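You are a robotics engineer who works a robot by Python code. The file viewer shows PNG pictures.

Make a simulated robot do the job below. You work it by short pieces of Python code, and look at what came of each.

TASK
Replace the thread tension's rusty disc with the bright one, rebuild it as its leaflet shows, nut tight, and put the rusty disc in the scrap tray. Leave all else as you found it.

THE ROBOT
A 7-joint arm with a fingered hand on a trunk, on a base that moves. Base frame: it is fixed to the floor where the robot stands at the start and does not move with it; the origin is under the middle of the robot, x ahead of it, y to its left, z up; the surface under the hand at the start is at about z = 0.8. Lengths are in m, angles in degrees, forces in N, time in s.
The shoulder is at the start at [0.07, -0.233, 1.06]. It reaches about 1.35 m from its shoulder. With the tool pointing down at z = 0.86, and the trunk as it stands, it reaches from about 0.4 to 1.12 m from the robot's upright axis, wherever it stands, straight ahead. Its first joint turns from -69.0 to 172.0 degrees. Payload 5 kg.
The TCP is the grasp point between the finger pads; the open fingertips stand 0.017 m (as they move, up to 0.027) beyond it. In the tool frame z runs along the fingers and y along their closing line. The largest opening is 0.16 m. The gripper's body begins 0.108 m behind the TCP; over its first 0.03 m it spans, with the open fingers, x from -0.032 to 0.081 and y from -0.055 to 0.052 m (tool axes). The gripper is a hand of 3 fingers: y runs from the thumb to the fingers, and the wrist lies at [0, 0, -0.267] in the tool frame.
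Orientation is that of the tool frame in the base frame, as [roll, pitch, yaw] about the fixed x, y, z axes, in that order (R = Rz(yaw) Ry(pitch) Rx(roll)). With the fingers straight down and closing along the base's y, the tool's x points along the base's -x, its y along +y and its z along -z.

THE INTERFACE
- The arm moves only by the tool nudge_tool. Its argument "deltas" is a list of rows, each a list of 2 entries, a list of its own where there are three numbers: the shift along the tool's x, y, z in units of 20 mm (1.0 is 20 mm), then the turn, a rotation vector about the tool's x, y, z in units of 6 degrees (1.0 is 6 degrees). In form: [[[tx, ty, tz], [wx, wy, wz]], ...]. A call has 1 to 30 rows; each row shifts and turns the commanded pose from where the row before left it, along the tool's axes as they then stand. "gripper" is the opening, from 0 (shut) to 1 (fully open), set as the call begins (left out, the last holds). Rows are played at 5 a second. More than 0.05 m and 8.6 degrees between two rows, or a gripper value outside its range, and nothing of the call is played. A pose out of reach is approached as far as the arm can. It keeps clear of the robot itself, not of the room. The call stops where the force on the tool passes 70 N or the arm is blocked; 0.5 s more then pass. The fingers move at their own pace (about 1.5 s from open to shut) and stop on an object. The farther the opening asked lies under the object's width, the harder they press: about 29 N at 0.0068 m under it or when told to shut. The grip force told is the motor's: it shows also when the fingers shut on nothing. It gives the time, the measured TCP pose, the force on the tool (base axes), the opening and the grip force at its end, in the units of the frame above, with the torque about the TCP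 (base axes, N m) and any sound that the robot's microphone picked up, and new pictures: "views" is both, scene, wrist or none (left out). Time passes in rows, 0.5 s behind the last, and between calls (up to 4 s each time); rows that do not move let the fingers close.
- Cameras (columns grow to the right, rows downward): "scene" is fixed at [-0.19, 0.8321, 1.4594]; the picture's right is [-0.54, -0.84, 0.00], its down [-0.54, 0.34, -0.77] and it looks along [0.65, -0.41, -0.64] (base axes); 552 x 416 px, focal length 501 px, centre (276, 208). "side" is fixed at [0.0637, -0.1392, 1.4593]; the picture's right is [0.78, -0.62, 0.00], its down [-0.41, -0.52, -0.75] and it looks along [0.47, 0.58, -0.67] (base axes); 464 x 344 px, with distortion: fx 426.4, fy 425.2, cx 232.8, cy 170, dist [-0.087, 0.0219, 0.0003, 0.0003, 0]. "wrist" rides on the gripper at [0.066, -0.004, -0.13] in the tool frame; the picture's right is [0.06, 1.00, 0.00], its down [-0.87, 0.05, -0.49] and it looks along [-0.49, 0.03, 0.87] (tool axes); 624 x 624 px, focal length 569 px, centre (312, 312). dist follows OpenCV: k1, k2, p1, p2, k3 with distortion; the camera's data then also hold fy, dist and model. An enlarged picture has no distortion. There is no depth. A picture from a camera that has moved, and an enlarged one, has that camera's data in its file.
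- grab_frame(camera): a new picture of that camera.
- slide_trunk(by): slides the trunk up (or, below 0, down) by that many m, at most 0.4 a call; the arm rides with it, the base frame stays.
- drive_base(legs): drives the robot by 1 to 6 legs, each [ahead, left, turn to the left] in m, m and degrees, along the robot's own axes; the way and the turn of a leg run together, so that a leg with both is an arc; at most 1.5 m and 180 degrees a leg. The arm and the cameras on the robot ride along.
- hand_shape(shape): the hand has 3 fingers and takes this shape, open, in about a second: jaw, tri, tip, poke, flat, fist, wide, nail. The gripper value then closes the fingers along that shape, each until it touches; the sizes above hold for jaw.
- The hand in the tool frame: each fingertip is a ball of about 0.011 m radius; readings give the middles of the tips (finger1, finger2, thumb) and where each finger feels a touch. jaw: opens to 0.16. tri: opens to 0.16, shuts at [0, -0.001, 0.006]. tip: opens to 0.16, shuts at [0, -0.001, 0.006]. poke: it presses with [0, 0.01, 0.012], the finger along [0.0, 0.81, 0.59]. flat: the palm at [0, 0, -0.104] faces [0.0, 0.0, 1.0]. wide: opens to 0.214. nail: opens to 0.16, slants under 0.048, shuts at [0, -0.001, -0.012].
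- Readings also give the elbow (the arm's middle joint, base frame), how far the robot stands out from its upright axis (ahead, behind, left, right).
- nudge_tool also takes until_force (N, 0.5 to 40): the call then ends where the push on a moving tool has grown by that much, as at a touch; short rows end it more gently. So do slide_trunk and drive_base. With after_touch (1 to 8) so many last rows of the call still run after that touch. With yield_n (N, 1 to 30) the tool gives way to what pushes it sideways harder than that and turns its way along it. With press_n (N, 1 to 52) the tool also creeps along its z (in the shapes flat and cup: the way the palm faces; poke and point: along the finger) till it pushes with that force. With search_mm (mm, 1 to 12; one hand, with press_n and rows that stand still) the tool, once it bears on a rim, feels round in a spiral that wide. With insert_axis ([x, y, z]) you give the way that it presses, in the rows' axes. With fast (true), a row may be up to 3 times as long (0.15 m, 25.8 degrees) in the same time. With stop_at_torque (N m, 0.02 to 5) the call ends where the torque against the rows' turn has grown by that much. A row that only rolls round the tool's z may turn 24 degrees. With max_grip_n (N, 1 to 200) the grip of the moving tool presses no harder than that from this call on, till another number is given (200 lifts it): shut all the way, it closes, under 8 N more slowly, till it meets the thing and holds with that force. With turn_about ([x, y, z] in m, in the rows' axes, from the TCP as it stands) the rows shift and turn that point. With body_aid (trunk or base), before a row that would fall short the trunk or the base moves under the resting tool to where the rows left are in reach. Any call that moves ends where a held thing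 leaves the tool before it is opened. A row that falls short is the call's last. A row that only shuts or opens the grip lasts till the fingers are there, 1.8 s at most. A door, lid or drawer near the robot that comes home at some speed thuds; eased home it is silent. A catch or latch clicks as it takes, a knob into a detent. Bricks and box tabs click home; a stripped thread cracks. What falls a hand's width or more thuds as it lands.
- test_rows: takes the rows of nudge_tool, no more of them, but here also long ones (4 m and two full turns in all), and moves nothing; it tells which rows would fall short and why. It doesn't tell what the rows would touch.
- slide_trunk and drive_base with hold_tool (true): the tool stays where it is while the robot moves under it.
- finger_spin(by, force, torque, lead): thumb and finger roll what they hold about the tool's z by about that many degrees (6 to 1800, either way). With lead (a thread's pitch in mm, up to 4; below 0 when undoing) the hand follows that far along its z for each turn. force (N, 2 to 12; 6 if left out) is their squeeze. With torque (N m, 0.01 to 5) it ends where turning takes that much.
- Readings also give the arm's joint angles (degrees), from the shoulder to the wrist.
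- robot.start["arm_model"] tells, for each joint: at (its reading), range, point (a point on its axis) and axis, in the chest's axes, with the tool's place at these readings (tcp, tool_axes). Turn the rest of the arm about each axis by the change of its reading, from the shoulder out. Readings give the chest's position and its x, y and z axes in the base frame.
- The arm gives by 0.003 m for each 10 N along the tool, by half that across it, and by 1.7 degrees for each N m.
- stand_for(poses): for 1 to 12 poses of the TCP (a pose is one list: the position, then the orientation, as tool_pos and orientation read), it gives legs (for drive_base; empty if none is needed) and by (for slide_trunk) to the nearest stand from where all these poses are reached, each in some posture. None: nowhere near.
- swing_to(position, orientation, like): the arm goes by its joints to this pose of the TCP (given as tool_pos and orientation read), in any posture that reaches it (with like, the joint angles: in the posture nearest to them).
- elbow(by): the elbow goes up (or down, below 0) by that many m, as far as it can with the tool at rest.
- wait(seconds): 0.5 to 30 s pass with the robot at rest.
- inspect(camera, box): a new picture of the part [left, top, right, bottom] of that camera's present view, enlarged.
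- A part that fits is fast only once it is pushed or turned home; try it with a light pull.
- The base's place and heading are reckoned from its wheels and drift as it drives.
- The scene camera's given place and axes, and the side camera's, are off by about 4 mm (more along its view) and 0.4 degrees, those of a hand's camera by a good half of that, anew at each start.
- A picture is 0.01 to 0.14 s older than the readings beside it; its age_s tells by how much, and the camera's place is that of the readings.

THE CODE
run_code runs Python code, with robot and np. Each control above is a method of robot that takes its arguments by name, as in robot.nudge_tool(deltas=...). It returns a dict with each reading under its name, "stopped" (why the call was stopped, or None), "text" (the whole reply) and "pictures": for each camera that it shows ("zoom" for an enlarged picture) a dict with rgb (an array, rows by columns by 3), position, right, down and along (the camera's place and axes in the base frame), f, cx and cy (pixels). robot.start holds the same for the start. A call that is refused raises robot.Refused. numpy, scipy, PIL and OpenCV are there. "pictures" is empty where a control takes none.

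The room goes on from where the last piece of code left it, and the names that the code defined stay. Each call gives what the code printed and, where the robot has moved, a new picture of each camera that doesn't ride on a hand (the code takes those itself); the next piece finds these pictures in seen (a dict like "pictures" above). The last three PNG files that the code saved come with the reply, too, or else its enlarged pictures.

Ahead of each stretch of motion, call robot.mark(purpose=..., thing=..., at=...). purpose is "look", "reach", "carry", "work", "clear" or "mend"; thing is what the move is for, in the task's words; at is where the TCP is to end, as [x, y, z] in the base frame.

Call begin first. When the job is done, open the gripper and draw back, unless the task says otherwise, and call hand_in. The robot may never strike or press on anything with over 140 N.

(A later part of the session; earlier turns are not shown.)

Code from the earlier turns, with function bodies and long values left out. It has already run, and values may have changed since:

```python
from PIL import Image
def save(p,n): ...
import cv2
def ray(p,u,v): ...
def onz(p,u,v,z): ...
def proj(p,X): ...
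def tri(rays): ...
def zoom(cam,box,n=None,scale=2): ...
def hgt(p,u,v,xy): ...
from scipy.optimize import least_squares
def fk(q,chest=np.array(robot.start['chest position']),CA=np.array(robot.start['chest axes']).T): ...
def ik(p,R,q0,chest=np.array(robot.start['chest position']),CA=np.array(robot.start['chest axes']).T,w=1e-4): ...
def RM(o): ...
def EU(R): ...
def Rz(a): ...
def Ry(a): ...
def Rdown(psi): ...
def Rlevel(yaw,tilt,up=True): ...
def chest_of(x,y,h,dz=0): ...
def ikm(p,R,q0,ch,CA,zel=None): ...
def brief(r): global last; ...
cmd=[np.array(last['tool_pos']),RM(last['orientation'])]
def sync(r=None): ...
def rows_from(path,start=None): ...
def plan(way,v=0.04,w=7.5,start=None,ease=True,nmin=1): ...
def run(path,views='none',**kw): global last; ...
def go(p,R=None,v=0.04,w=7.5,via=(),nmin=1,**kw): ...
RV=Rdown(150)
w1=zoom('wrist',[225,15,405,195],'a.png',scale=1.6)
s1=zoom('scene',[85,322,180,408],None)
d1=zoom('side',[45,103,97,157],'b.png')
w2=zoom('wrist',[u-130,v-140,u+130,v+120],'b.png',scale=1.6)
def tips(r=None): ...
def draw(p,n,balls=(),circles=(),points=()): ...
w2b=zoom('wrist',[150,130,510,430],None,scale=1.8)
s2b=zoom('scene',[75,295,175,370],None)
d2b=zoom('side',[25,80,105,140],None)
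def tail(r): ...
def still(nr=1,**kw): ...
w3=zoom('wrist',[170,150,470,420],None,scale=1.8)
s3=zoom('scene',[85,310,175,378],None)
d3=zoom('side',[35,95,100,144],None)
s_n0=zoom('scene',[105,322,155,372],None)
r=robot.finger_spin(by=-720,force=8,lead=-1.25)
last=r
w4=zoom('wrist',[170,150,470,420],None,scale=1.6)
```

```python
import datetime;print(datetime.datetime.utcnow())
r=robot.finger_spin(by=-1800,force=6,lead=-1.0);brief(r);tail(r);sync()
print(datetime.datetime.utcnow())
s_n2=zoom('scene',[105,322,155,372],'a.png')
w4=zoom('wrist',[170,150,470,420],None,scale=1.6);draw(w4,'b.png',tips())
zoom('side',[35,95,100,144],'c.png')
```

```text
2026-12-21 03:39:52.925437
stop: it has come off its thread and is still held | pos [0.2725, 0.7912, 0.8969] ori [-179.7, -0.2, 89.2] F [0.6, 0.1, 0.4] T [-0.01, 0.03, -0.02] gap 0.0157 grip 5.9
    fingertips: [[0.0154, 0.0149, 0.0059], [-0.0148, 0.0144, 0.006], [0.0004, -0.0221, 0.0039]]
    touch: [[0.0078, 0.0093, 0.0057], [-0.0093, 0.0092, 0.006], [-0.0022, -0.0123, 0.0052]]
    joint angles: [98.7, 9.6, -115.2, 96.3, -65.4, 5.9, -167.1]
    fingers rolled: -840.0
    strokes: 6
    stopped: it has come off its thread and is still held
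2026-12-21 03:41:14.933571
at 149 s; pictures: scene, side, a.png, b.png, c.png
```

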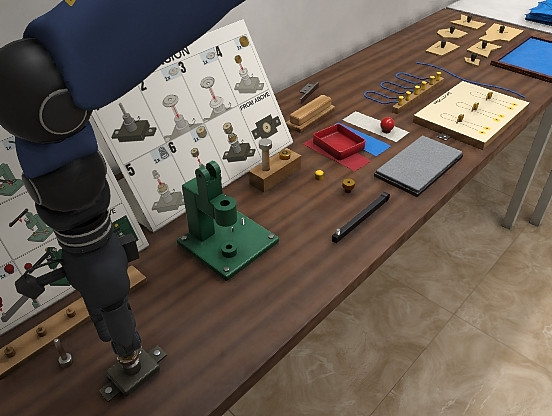

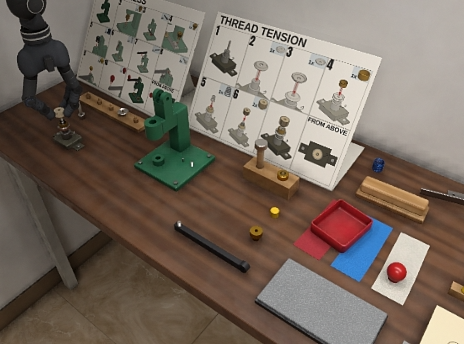

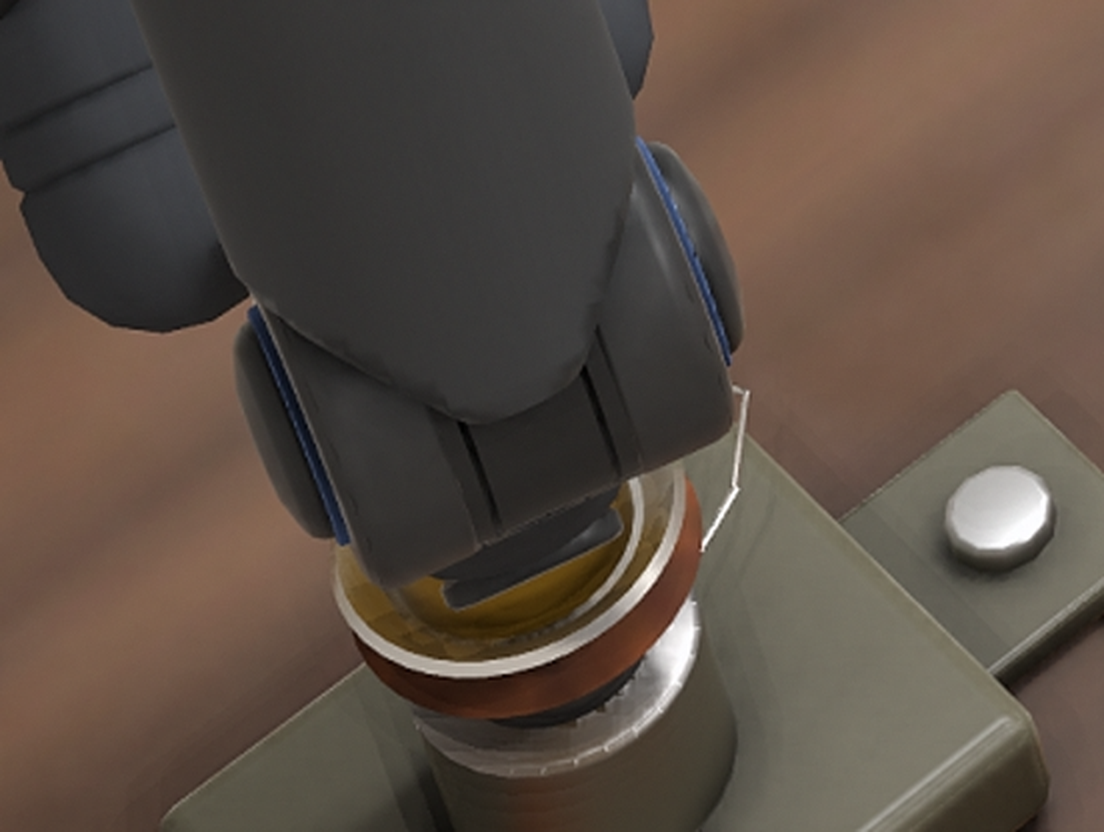

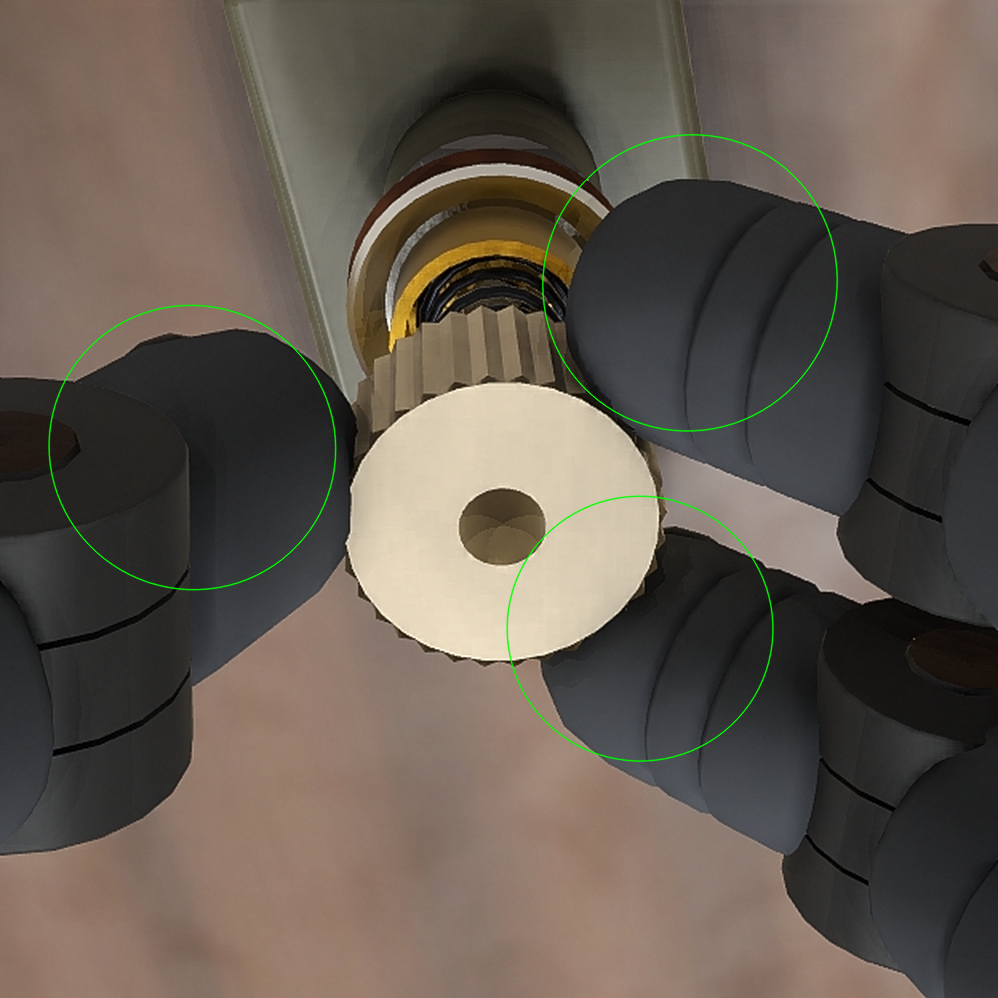

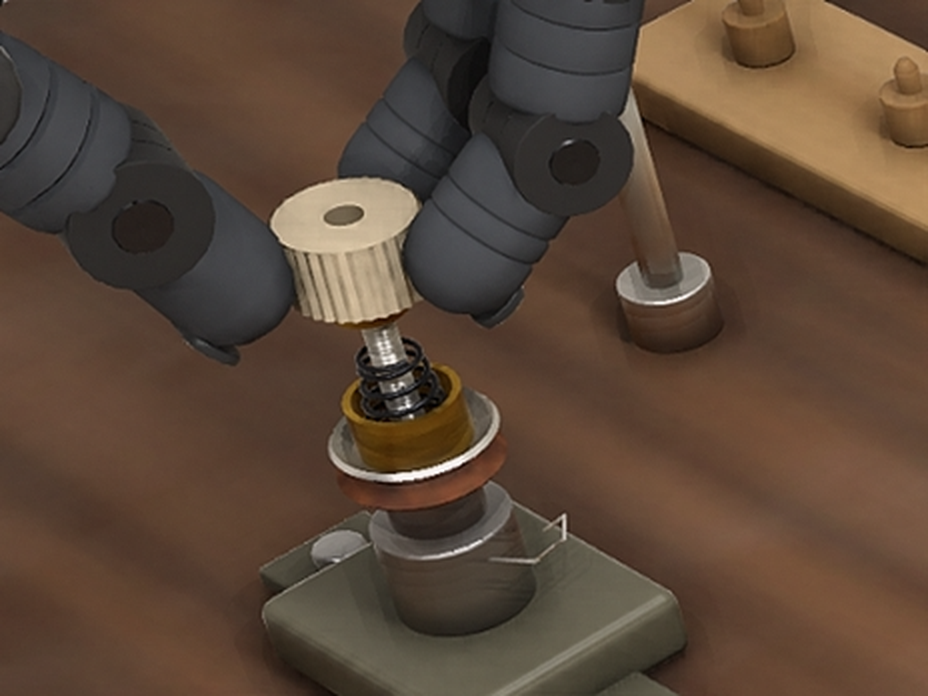

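```python
OBS=[]
nutoff=dict(last)
w5=zoom('wrist',[0,0,624,624],None,scale=1)
RV=Rdown(90)
robot.mark(purpose='carry',thing='nut, to the rack',at=[0.394,0.9336,0.838])
p0=cmd[0].copy();R0=cmd[1].copy()
path=plan([(p0+[0,0,0.02],R0)],v=0.006,ease=False)
path+=plan([((0.32,0.85,0.925),Rdown(190)),((0.385,0.922,0.90),Rdown(105)),((0.394,0.9336,0.865),RV)],start=path[-1],v=0.02,w=8)
print(len(path),robot.test_rows(deltas=rows_from(path[:30]))['text'])
r=run(path,views='wrist');tail(r)
W=r['pictures']['wrist'];save(W,'a.png')
w6=zoom('wrist',[200,130,420,350],'b.png',scale=1.6)
d6=zoom('side',[60,70,125,119],'c.png')
```

```text
27 every row is in reach
fingertips at the last pose, as now bent (base frame): [[0.381, 0.918, 0.859], [0.379, 0.948, 0.859], [0.416, 0.933, 0.861]]
stop: None | pos [0.3954, 0.9326, 0.8651] ori [-179.8, 0.0, -89.7] F [0.0, -1.0, -0.6] T [-0.03, 0.01, -0.01] gap 0.0146 grip 28.7
    fingertips: [[0.0157, 0.0107, 0.0049], [-0.0152, 0.014, 0.0066], [0.0002, -0.0197, 0.0042]]
    touch: [[0.0078, 0.0088, 0.0052], [-0.0097, 0.009, 0.0055], [-0.0006, -0.0122, 0.0034]]
    joint angles: [89.8, -6.0, -110.1, 56.6, -72.9, 10.0, -10.0]
at 155 s; pictures: scene, side, a.png, b.png, c.png
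```

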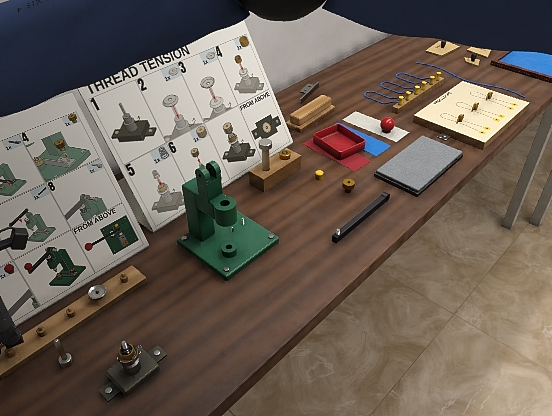

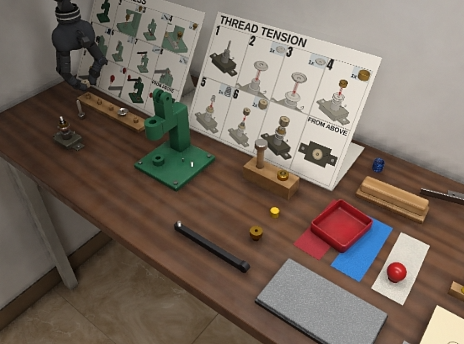

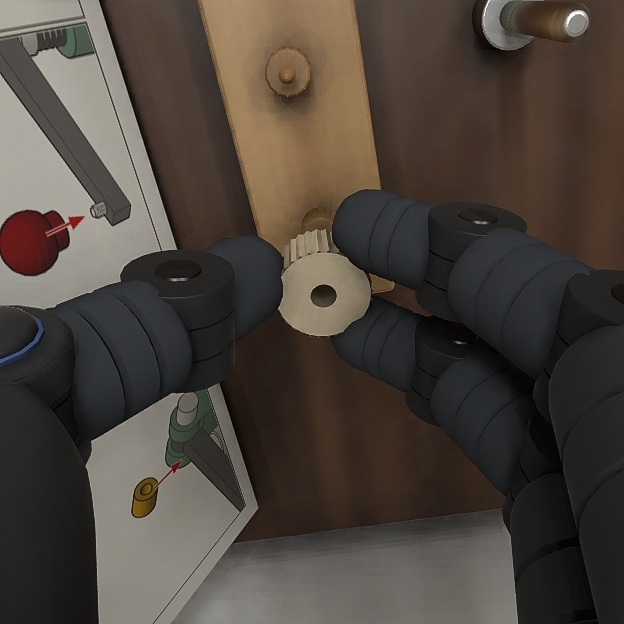

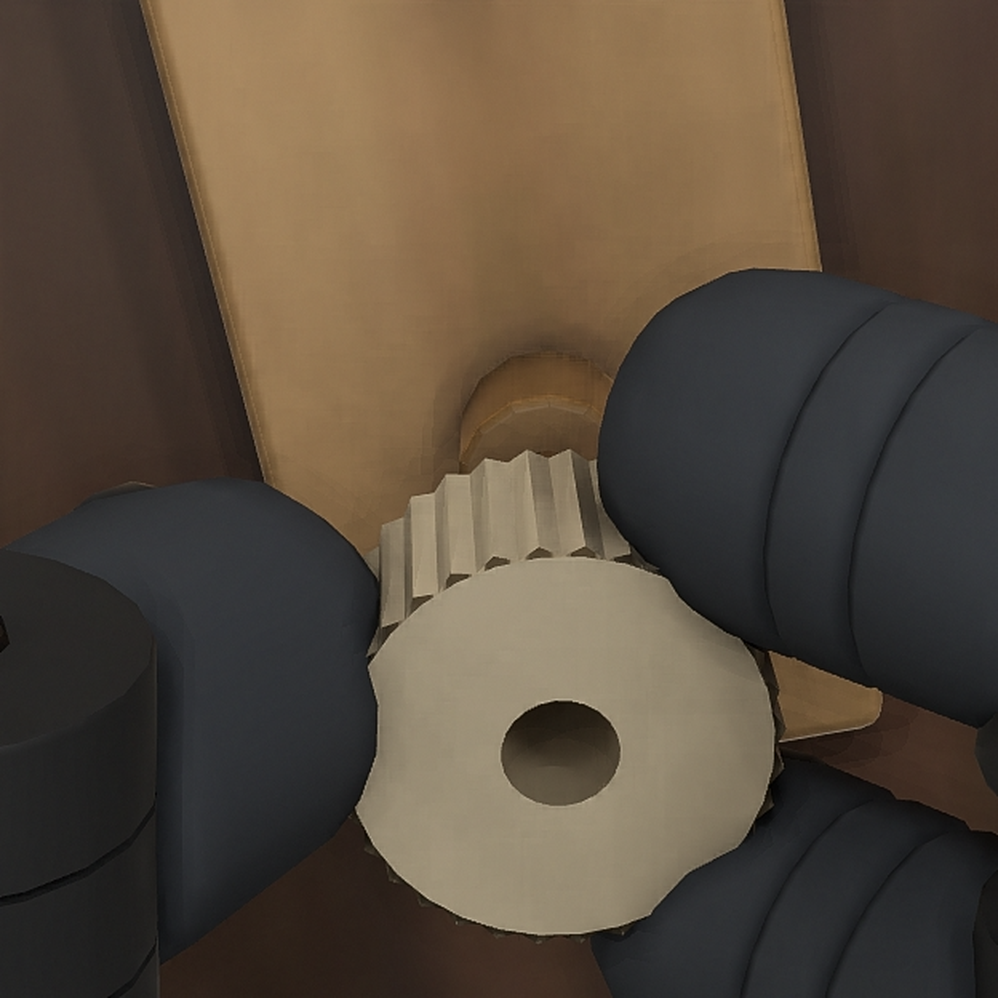

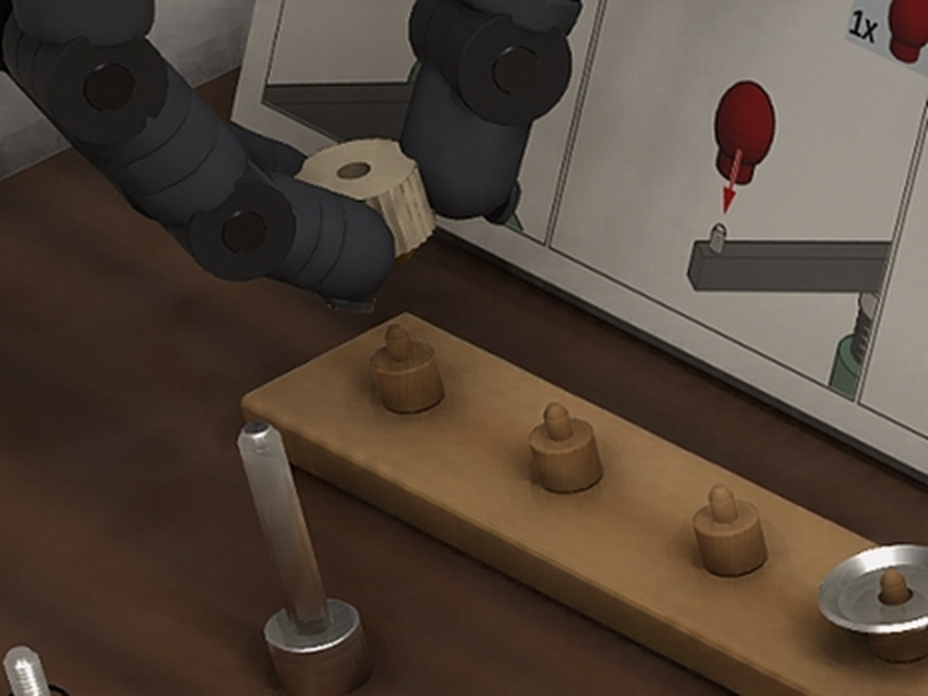

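```python
from scipy.ndimage import map_coordinates,gaussian_filter
def basis(nv):
    nv=nv/np.linalg.norm(nv);a=np.array([1.,0,0]) if abs(nv[0])<0.9 else np.array([0,1.,0]);a=a-nv*(a@nv);a/=np.linalg.norm(a);return a,np.cross(nv,a),nv
def circ(c,nv,rad,ang):
    a,b,_=basis(np.array(nv,float));ang=np.radians(ang)[:,None];return np.array(c)+rad*(np.cos(ang)*a+np.sin(ang)*b)
def cdist(p,c,nv,rad,uv):
    Q=proj(p,circ(c,nv,rad,np.linspace(0,360,721)));uv=np.atleast_2d(np.array(uv,float))
    i=np.argmin(((uv[:,None]-Q[None,:-1])**2).sum(-1),1);T=Q[(i+1)%720]-Q[i-1 if False else (i-1)%720];T/=np.linalg.norm(T,axis=1)[:,None]
    d=uv-Q[i];return d[:,0]*T[:,1]-d[:,1]*T[:,0]
def snap(p,uv,cen,h=6,sig=1.2):
    """move rough edge points to the strongest edge along the line from cen"""
    G=[gaussian_filter(p['rgb'][...,k].astype(float),sig) for k in range(3)];out=[]
    for q in np.array(uv,float):
        d=q-np.array(cen);d/=np.linalg.norm(d);s=np.arange(-h,h+.01,.25);P=q+s[:,None]*d
        g=sum(np.gradient(map_coordinates(g_,[P[:,1]-.5,P[:,0]-.5],order=1))**2 for g_ in G)
        out.append(P[np.argmax(g)])
    return np.array(out)
def ell(cx,cy,a,b,angs): return [(cx+a*np.cos(np.radians(x)),cy+b*np.sin(np.radians(x))) for x in angs]
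def draw2(p,n,circles=(),points=(),uv=(),lines=()):
    im=np.ascontiguousarray(p['rgb']).copy()
    for c,nv,rad in circles: cv2.polylines(im,[np.round((proj(p,circ(c,nv,rad,np.linspace(0,360,120)))-.5)*16).astype(np.int32)],True,(0,255,255),1,cv2.LINE_AA,4)
    for L in lines: cv2.polylines(im,[np.round((proj(p,np.array(L))-.5)*16).astype(np.int32)],False,(255,255,0),1,cv2.LINE_AA,4)
    for c in points:
        u,v=proj(p,c);cv2.drawMarker(im,(int(u),int(v)),(255,0,255),cv2.MARKER_CROSS,14,1)
    for u,v in uv: cv2.circle(im,(int(u),int(v)),2,(255,0,0),-1)
    if n: Image.fromarray(im).save(n)
    return im
# nut dimensions from the first views (upright, top at 0.889)
e_top=snap(w2,ell(492,681,153,144,range(0,360,20)),(492,681));e_h=snap(w2,ell(492,685,43,40,range(0,360,30)),(492,685),4)
f=lambda x:np.r_[cdist(w2,[x[0],x[1],0.889],[0,0,1],x[2],e_top),cdist(w2,[x[0],x[1],0.889],[0,0,1],x[3],e_h)]
s=least_squares(f,[0.271,0.788,0.012,0.003],x_scale=1e-3,loss='soft_l1');print(s.x,np.abs(s.fun).mean());RN,RH=s.x[2:]
print('ridge bottom',hgt(w2,487,474,np.array([s.x[0],s.x[1]])+0.0126*np.array([0.866,-0.5])))
e_top=snap(w6,ell(563,745,213,189,[-110,-100,-90,-80,-70,-20,-10,0,10,20,75,90,105,120,135,150]),(563,745),9);e_h=snap(w6,ell(561,752,60,52,range(0,360,30)),(561,752),5)
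ridges=[((527,450),(539,547)),((571,450),(586,546)),((484,458),(497,556)),((446,474),(455,573)),((409,497),(417,598)),((380,522),(385,626))]
def f(x):
    c=x[:3];nv=np.array([x[3],x[4],1]);nv/=np.linalg.norm(nv)
    vp=proj(w6,c-nv*100)
    rr=[]
    for a,b in ridges:
        d=vp-np.array(b);d/=np.linalg.norm(d);e=np.array(a)-np.array(b);rr.append(d[0]*e[1]-d[1]*e[0])
    return np.r_[cdist(w6,c,nv,RN,e_top),cdist(w6,c,nv,RH,e_h),rr]
s=least_squares(f,[0.395,0.933,0.866,0,0],x_scale=[1e-3]*3+[.01]*2,loss='soft_l1');print(s.x,s.fun.round(1))
nc=s.x[:3];nn=np.array([s.x[3],s.x[4],1]);nn/=np.linalg.norm(nn)
draw2(w6,'a.png',[(nc,nn,RN),(nc,nn,RH),(nc-nn*0.015,nn,0.0126)],uv=list(e_top)+list(e_h))
w7=zoom('wrist',[240,30,400,270],'b.png',scale=1.6)
```

```text
[0.27113911 0.78813375 0.01198456 0.00332438] 0.4121246271666516
ridge bottom (np.float64(0.875), np.float64(0.0012))
[ 0.38991692  0.93529153  0.86615363 -0.06127944  0.01287182] [-1.  -0.5  0.1  0.7  0.1 -0.2  0.4  0.4 -0.3 -0.9 -1.2  0.8 -0.2  0.2
  0.8  0.3  0.3 -0.2 -0.2 -0.3  0.1  0.1 -0.1 -0.3 -0.1  0.   0.2  0.4
  3.4  3.9 -0.8 -0.2 -2.2 -1.7]
at 155 s; pictures: a.png, b.png
```

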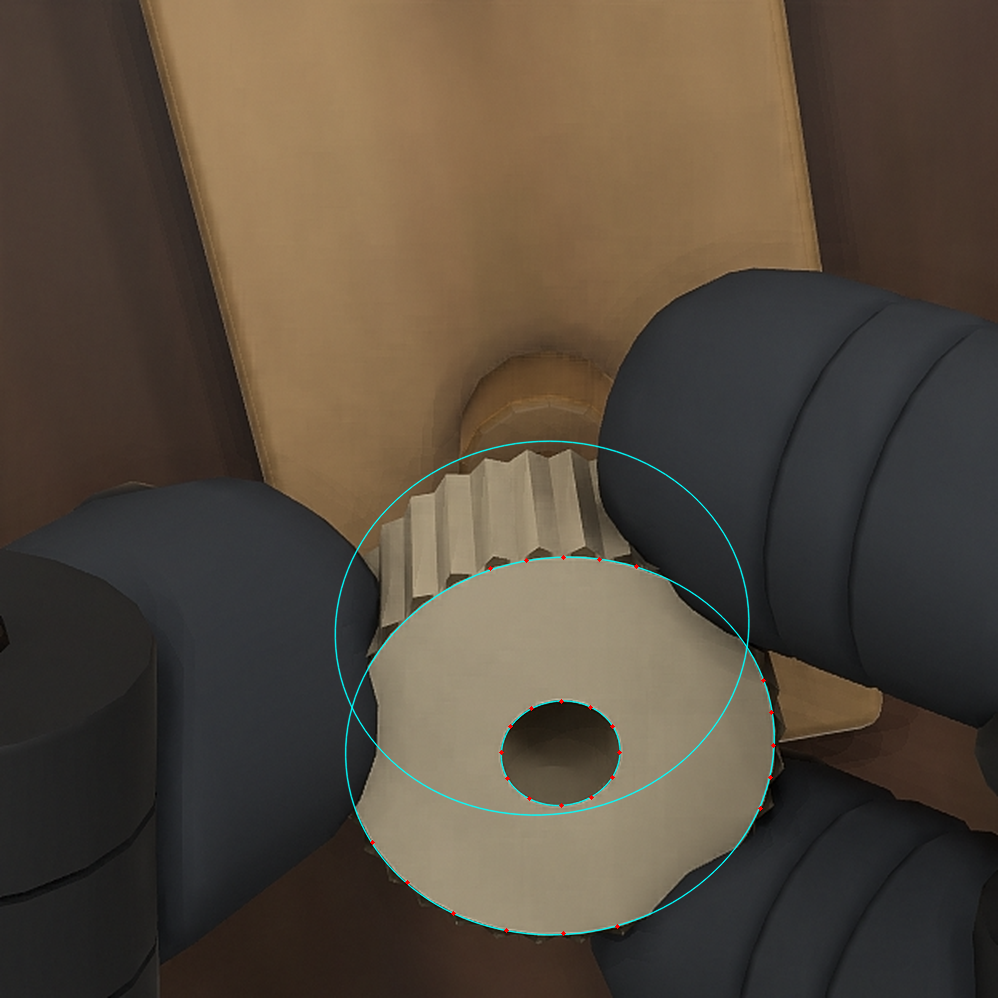

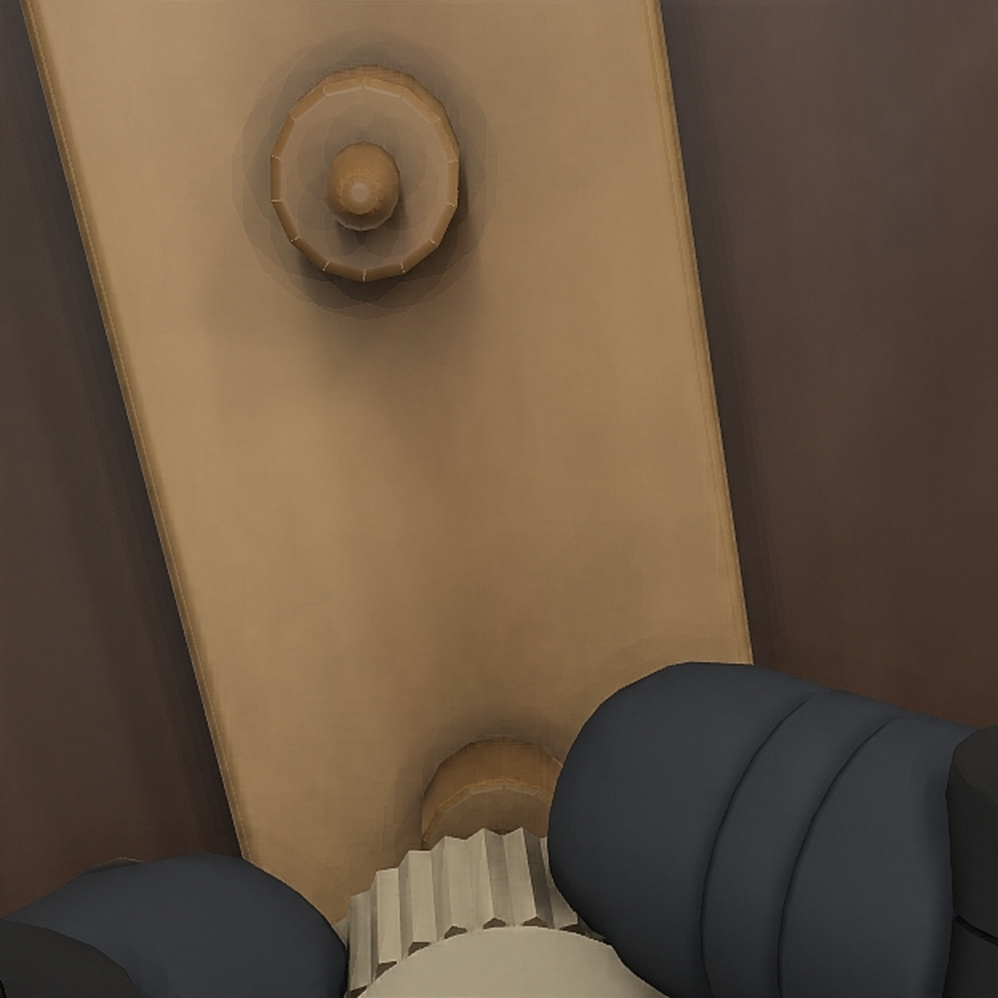

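```python
e4=snap(w7,ell(365,182,94,100,[0,30,60,90,120,150,180]),(365,182),5)
e5b=snap(w6,[(466,402),(480,378),(500,362),(525,353),(550,351),(575,354),(598,365)],(548,430),5)
e5t=[(475,438),(490,418),(515,403),(547,397),(578,403)]
for zt in(0.8205,0.822,0.8235):
    f=lambda x:np.r_[cdist(w7,[x[0],x[1],zt],[0,0,1],x[2],e4),cdist(w6,[x[3],x[4],zt-0.008],[0,0,1],x[2],e5b),cdist(w6,[x[3],x[4],zt],[0,0,1],x[2]-0.0003,e5t)]
    s=least_squares(f,[0.407,0.885,0.007,0.394,0.933],x_scale=1e-3,loss='soft_l1');print(zt,s.x.round(4),np.abs(s.fun).mean().round(2),np.linalg.norm(s.x[:2]-s.x[3:]),np.degrees(np.arctan2(*(s.x[3:]-s.x[:2])[::-1])))
print(onz(w7,358,191,0.829))
# side view check
print('side: peg5 tip',hgt(d6,396,327,(0.3935,0.9335)),'nut top',proj(d6,nc), 'peg tip proj',proj(d6,[0.3935,0.9335,0.829]))
```

```text
0.8205 [0.4031 0.889  0.0064 0.3902 0.9368] 1.19 0.04948885925942074 105.13648465693502
0.822 [0.403  0.8888 0.0063 0.3902 0.9362] 1.11 0.0490798048622967 105.12808907049411
0.8235 [0.403  0.8887 0.0063 0.3903 0.9356] 1.03 0.048669412335165356 105.11967911775119
[0.40312262 0.88858269 0.829     ]
side: peg5 tip (np.float64(0.8255), np.float64(0.004)) nut top [349.55504509 148.90128022] peg tip proj [412.35544457 307.984405  ]
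at 155 s; pictures: none, as the robot has not moved
```

```python
p0=cmd[0].copy();d=np.array([-0.0007,0.0018,0])
path=plan([(p0+d+[0,0,-0.016],RV)],v=0.006,ease=False)
path+=plan([(p0+d+[0,0,-0.033],RV)],v=0.002,start=path[-1],ease=False)
r=run(path,until_force=2.5);tail(r)
zoom('side',[65,78,110,112],'a.png');zoom('wrist',[200,150,420,370],'b.png',scale=1.4)
```

```text
stops so far: 1
stopped in row 10: the force on the tool changed by as much as was asked; the commanded pose now lies on the row's line, as far along as the tool got
stop: stopped in row 10: the force on the tool changed by as much as was asked; the commanded pose now lies on the row's line, as far along as the tool got | pos [0.3955, 0.9347, 0.84] ori [-179.8, 0.0, -89.7] F [0.0, -0.3, 0.8] T [0.04, -0.01, 0.01] gap 0.0146 grip 29.0
    fingertips: [[0.0157, 0.0107, 0.0049], [-0.0152, 0.014, 0.0066], [0.0002, -0.0197, 0.0042]]
    touch: [[0.0081, 0.01, 0.0053], [-0.0104, 0.0095, 0.006], [-0.0007, -0.0124, 0.0042]]
    joint angles: [88.1, -6.7, -110.8, 54.8, -71.9, 9.5, -10.9]
    stopped in row 10: the force on the tool changed by as much as was asked; the commanded pose now lies on the row's line, as far along as the tool got
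at 157 s; pictures: scene, side, a.png, b.png
```

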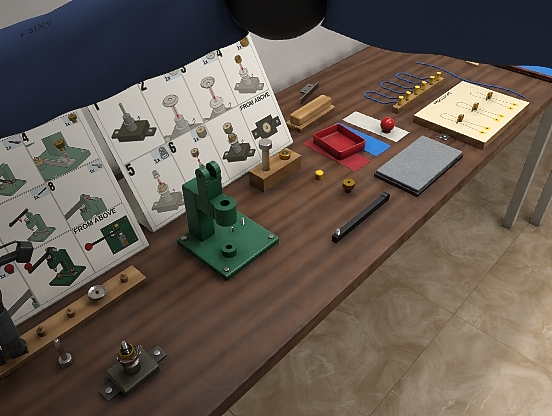

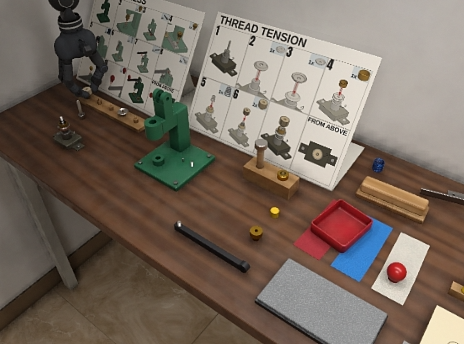

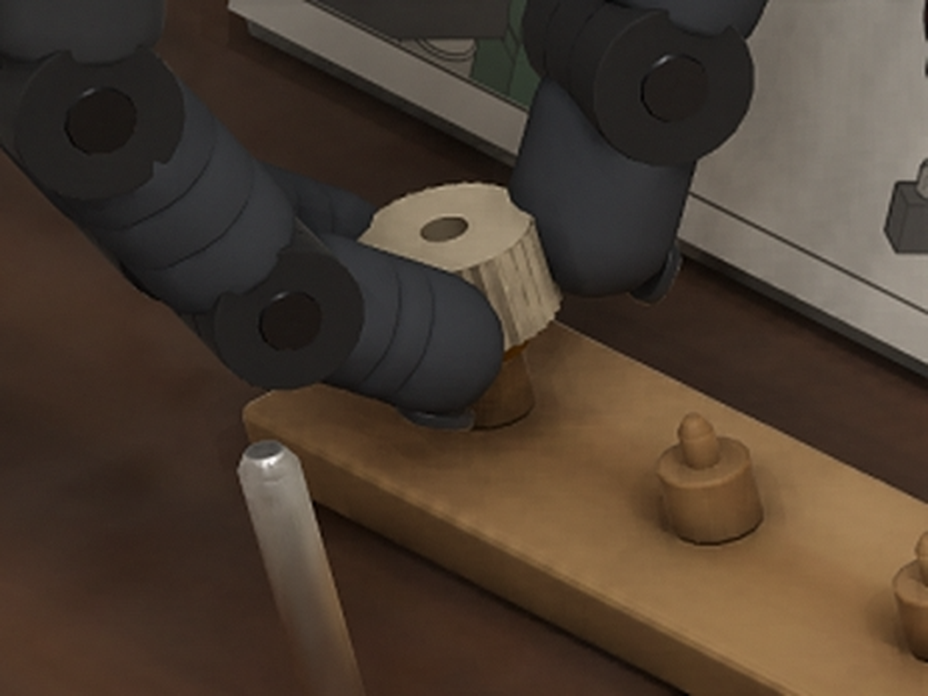

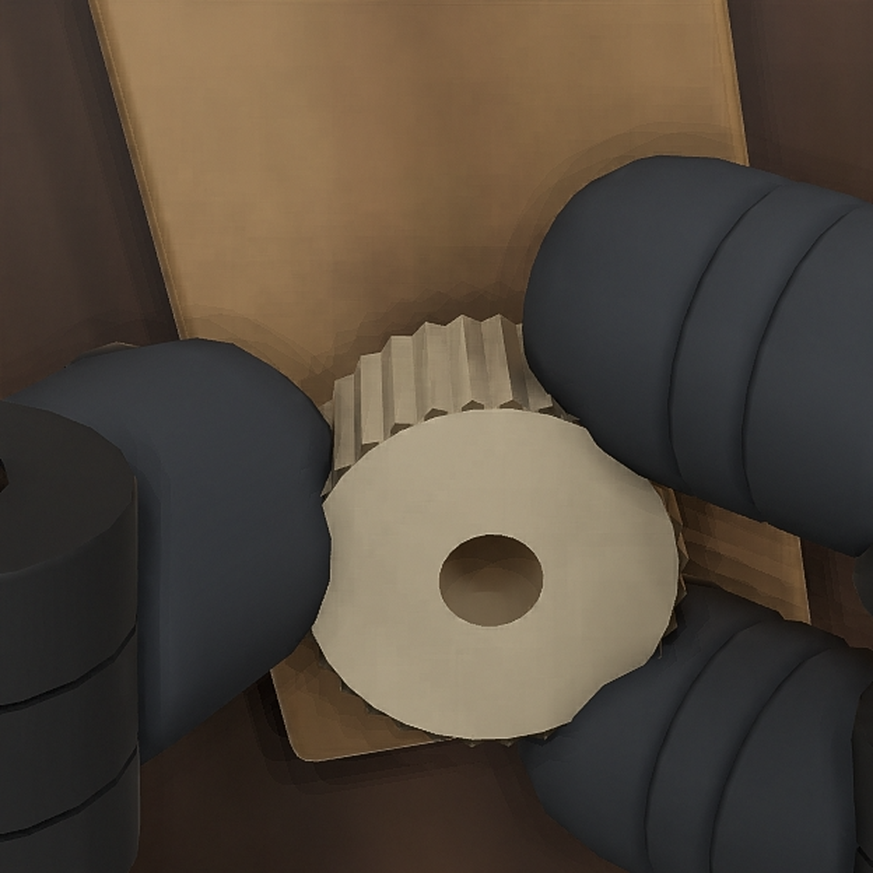

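```python
nut_park=dict(last)
robot.mark(purpose='clear',thing='nut',at=[0.395,0.935,0.88])
r=still(2,gripper=0.25,max_grip_n=6)
p0=cmd[0].copy()
robot.mark(purpose='reach',thing='upper disc with cup and spring',at=[0.272,0.789,0.857])
path=plan([(p0+[0,0,0.03],RV),((0.36,0.89,0.915),RV),((0.29,0.81,0.925),RV),((0.2725,0.789,0.905),RV)],v=0.025)
r=run(path,views='wrist');tail(r)
W=r['pictures']['wrist']
u,v=proj(W,[0.271,0.788,0.85]);print(u,v)
w8=zoom('wrist',[u-110,v-130,u+110,v+90],'a.png',scale=1.7)
d8=zoom('side',[42,103,97,157],'b.png')
s8=zoom('scene',[0,315,170,410],'c.png')
```

```text
stop: None | pos [0.394, 0.9349, 0.8402] ori [-179.8, 0.0, -89.7] F [0.8, 0.1, 0.2] T [0.02, 0.02, -0.04] gap 0.0397 grip 0.1
    mean force: [0.02, -0.14, 0.3]
    fingertips: [[0.0152, 0.0302, 0.0063], [-0.0155, 0.0312, 0.0051], [-0.0002, -0.0326, 0.005]]
    joint angles: [88.1, -6.7, -110.8, 55.0, -71.8, 9.4, -10.7]
stop: None | pos [0.2712, 0.789, 0.9047] ori [-180.0, 0.0, -90.3] F [-0.8, -0.1, -0.3] T [0.04, 0.0, 0.01] gap 0.0396 grip 0.2
    fingertips: [[0.0152, 0.0302, 0.0063], [-0.0155, 0.0312, 0.0051], [-0.0002, -0.0326, 0.005]]
    joint angles: [96.0, 10.9, -110.3, 96.4, -70.4, 3.5, 11.2]
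309.83988152032293 207.8987645590371
at 161 s; pictures: scene, side, a.png, b.png, c.png
```

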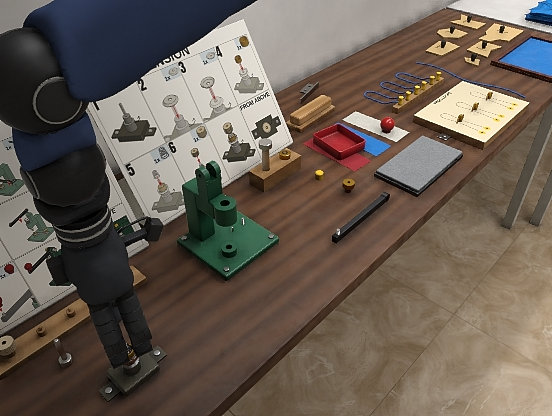

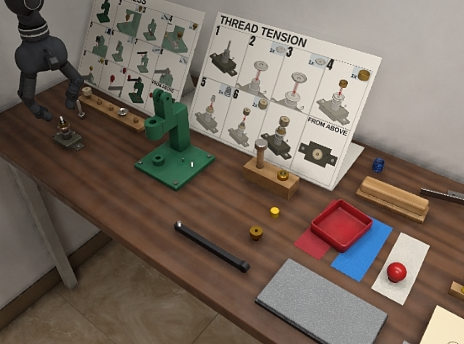

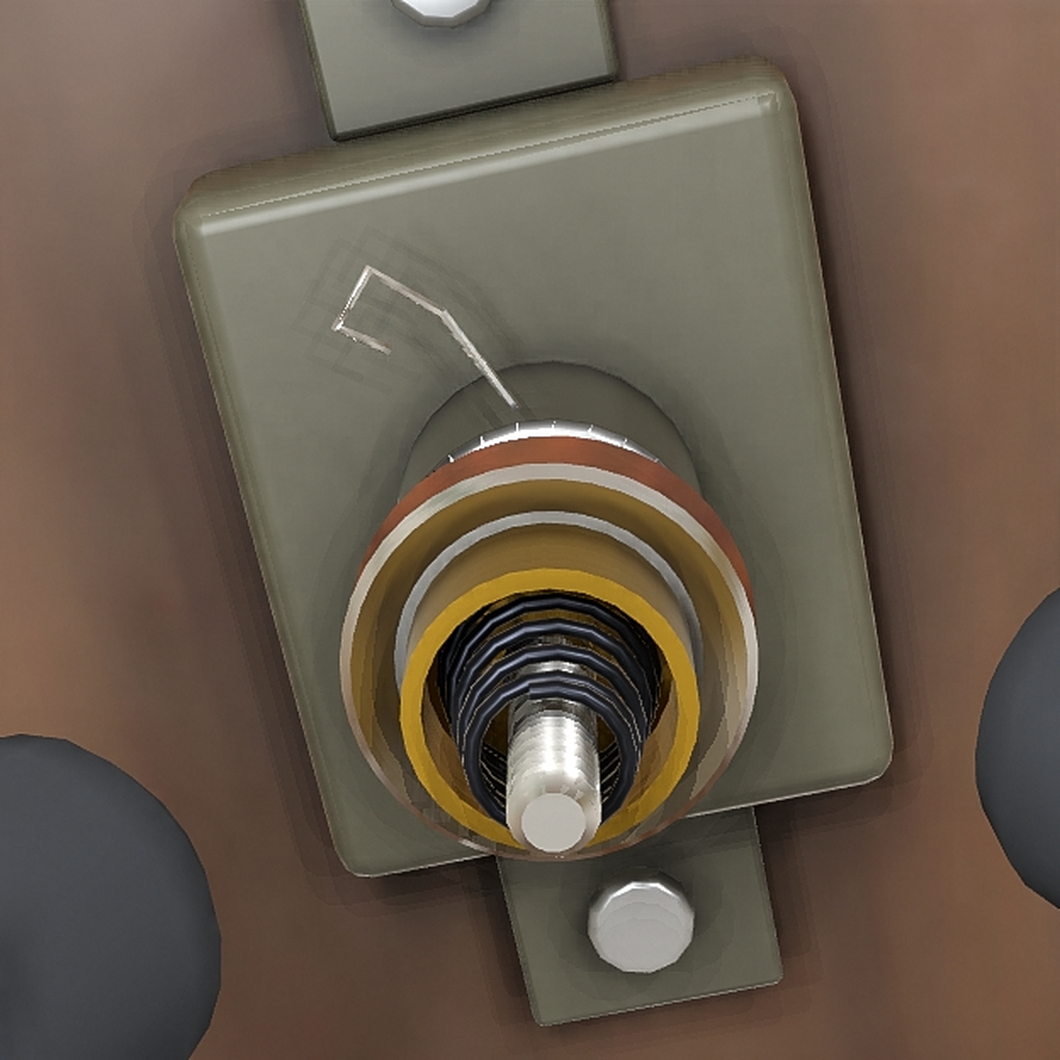

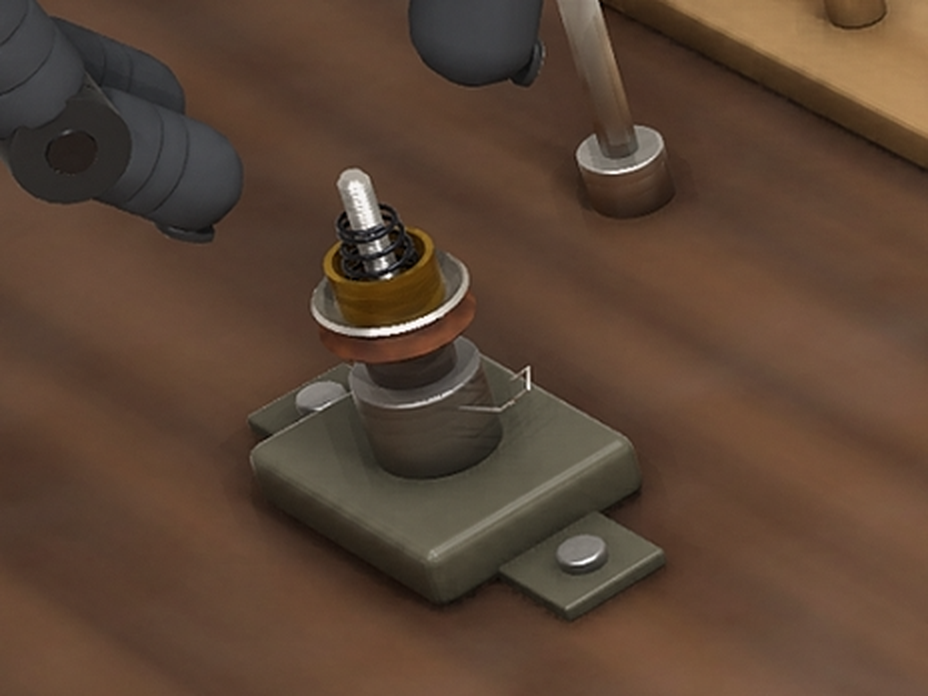

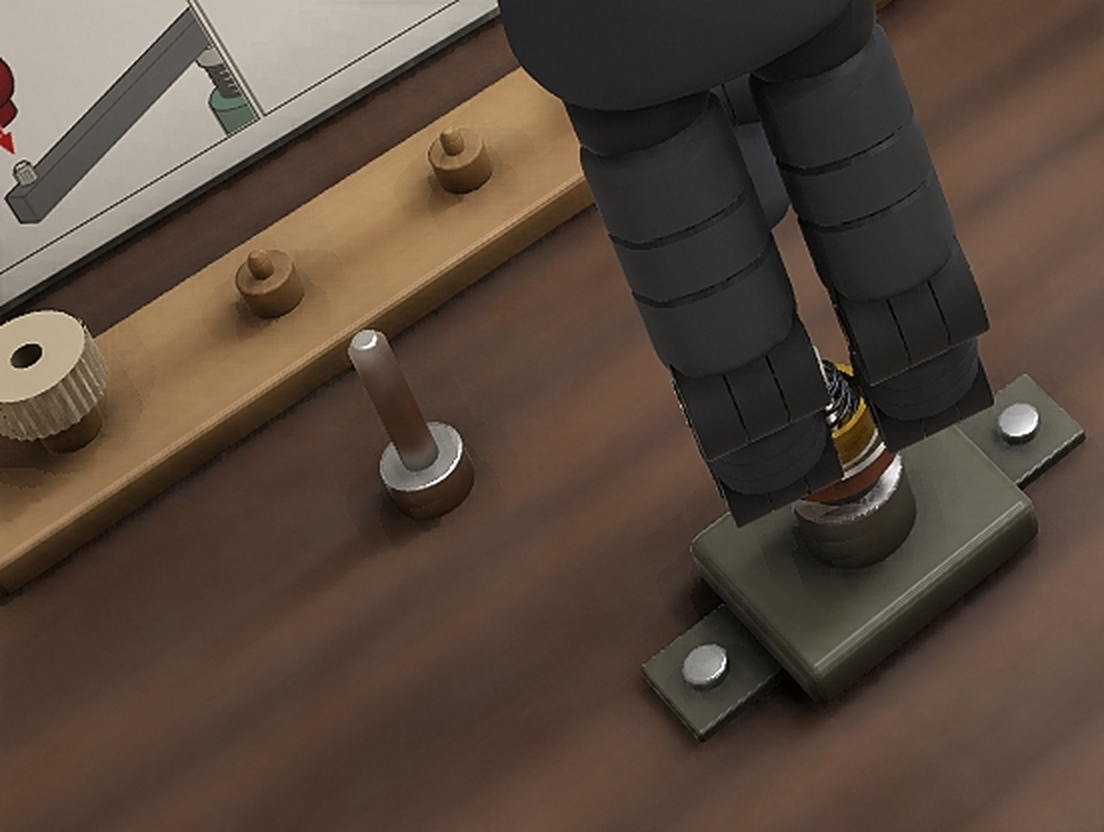

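```python
def fitc(p,pts,x0,rad=None,z=None):
    def un(x): return ([x[0],x[1],x[2] if z is None else z],rad if rad is not None else x[2])
    f=lambda x:cdist(p,un(x)[0],[0,0,1],un(x)[1],pts)
    s=least_squares(f,[x0[0],x0[1],x0[2] if z is None else 0.012],x_scale=1e-3,loss='soft_l1');return np.array(un(s.x)[0]),un(s.x)[1],np.abs(s.fun).mean()
eu=snap(w8,ell(549,661,210,199,[-180,-165,-150,-135,-120,-105,-90,-75,-60,-45,-30,-15,0,15,30,45,135,150,165]),(549,661),5)
ec=snap(w8,ell(549,711,150,142,[-180,-160,-140,-120,-100,-80,-60,-40,-20,0,20,40,140,160]),(549,711),4)
er=snap(w8,ell(549,633,205,197,[-140,-125,-110,-100,-80,-70,-55,-40]),(549,633),6)
cu=fitc(w8,eu,[0.271,0.788,0.852],rad=0.015);print('upper rim',cu)
cc=fitc(w8,ec,[0.271,0.788,0.86],rad=0.010);print('cup',cc)
cr=fitc(w8,er,[0.271,0.788,0.846],rad=0.015);print('rusty',cr)
print('cup z on axis',hgt(w8,549,713,cu[0]),'stud top',hgt(w8,553.5,821,cu[0]),'rusty',hgt(w8,549,436,cu[0]+0.015*np.array([0,-1,0])))
print('screw',onz(w8,641,927,0.808))
o=np.array([0.2654,0.7883])
print('side: tip',hgt(d8,352,174,o+[0.002,0]),'upper',hgt(d8,390,293,o+[0.002,0]),'lower',hgt(d8,398,319,o+[0.002,0]),'springtop',hgt(d8,366,222,o+[.002,0]),'cup',hgt(d8,379,258,o+[.002,0]))
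for nm,a,b in[('w1',(515,405),(460,408)),('w2',(443,313),(502,409)),('w3',(370,268),(529,391)),('w4',(337,326),(529,368))]:
    print(nm,tri([ray(w8,*a),ray(d8,*b)]))
draw2(w8,'a.png',[(cu[0],[0,0,1],.015),(cc[0],[0,0,1],.01),(cr[0],[0,0,1],.015)],uv=list(eu)+list(ec)+list(er))
```

```text
upper rim (array([0.26937914, 0.79217531, 0.84703543]), 0.015, np.float64(0.4651669876017509))
cup (array([0.26948737, 0.78996606, 0.86160114]), 0.01, np.float64(0.4483528759602194))
rusty (array([0.26916916, 0.79112835, 0.84400387]), 0.015, np.float64(0.34429226545775665))
cup z on axis (np.float64(0.8557), np.float64(0.0)) stud top (np.float64(0.8746), np.float64(0.0002)) rusty (np.float64(0.84), np.float64(0.0009))
screw [0.25852332 0.83045471 0.808     ]
side: tip (np.float64(0.876), np.float64(0.0008)) upper (np.float64(0.8482), np.float64(0.0009)) lower (np.float64(0.842), np.float64(0.001)) springtop (np.float64(0.865), np.float64(0.0011)) cup (np.float64(0.8565), np.float64(0.0009))
w1 (array([0.27160798, 0.77993435, 0.82319308]), [np.float64(0.0011334391310971268), np.float64(0.0011334391310972758)])
w2 (array([0.27751047, 0.77297158, 0.824304  ]), [np.float64(0.0010322082752694177), np.float64(0.0010322082752694608)])
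w3 (array([0.28272699, 0.76904973, 0.82866789]), [np.float64(0.0012026266396071058), np.float64(0.0012026266396071906)])
w4 (array([0.28492037, 0.77279978, 0.83108998]), [np.float64(0.0011849859480302745), np.float64(0.0011849859480303746)])
at 161 s; pictures: a.png
```

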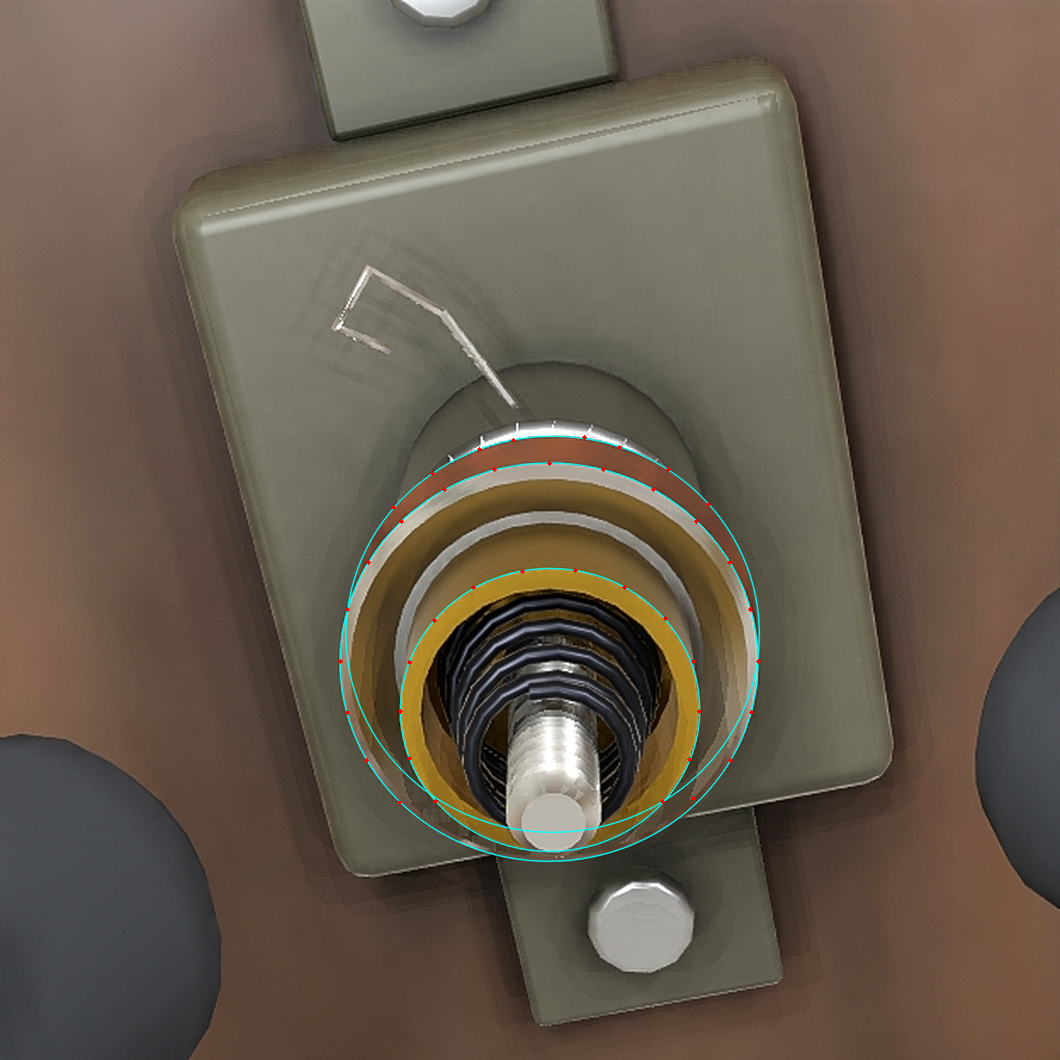

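```python
p0=cmd[0].copy();dz=0.8585-last['tool_pos'][2]
r=go(p0+[0.003,-0.0005,dz],RV,v=0.01,via=[(p0+[0.003,-0.0005,-0.015],RV)])
d9a=zoom('side',[42,103,97,157],'a.png')
r=still(3,gripper=0.0,max_grip_n=5)
d9=zoom('side',[42,103,97,157],'b.png')
w9=zoom('wrist',[200,150,440,390],None,scale=1.6);draw(w9,'c.png',tips())
```

```text
stop: None | pos [0.274, 0.7872, 0.8599] ori [179.9, 0.0, -90.3] F [-0.2, 0.5, -0.1] T [0.03, 0.02, 0.0] gap 0.0396 grip 0.0
stop: None | pos [0.2746, 0.7892, 0.8599] ori [179.9, 0.0, -90.3] F [0.2, 0.2, 1.7] T [0.01, 0.01, 0.02] gap 0.0179 grip 3.3
    mean force: [-0.03, -0.07, 0.33]
    fingertips: [[0.0152, 0.0173, 0.0057], [-0.0148, 0.0187, 0.0072], [0.0004, -0.023, 0.0046]]
    touch: [[0.0085, 0.0112, 0.0106], [-0.0107, 0.0117, 0.0103], [0.0003, -0.0146, 0.0098]]
    joint angles: [92.9, 10.5, -111.8, 94.2, -68.6, 1.1, 9.5]
at 165 s; pictures: scene, side, a.png, b.png, c.png
```

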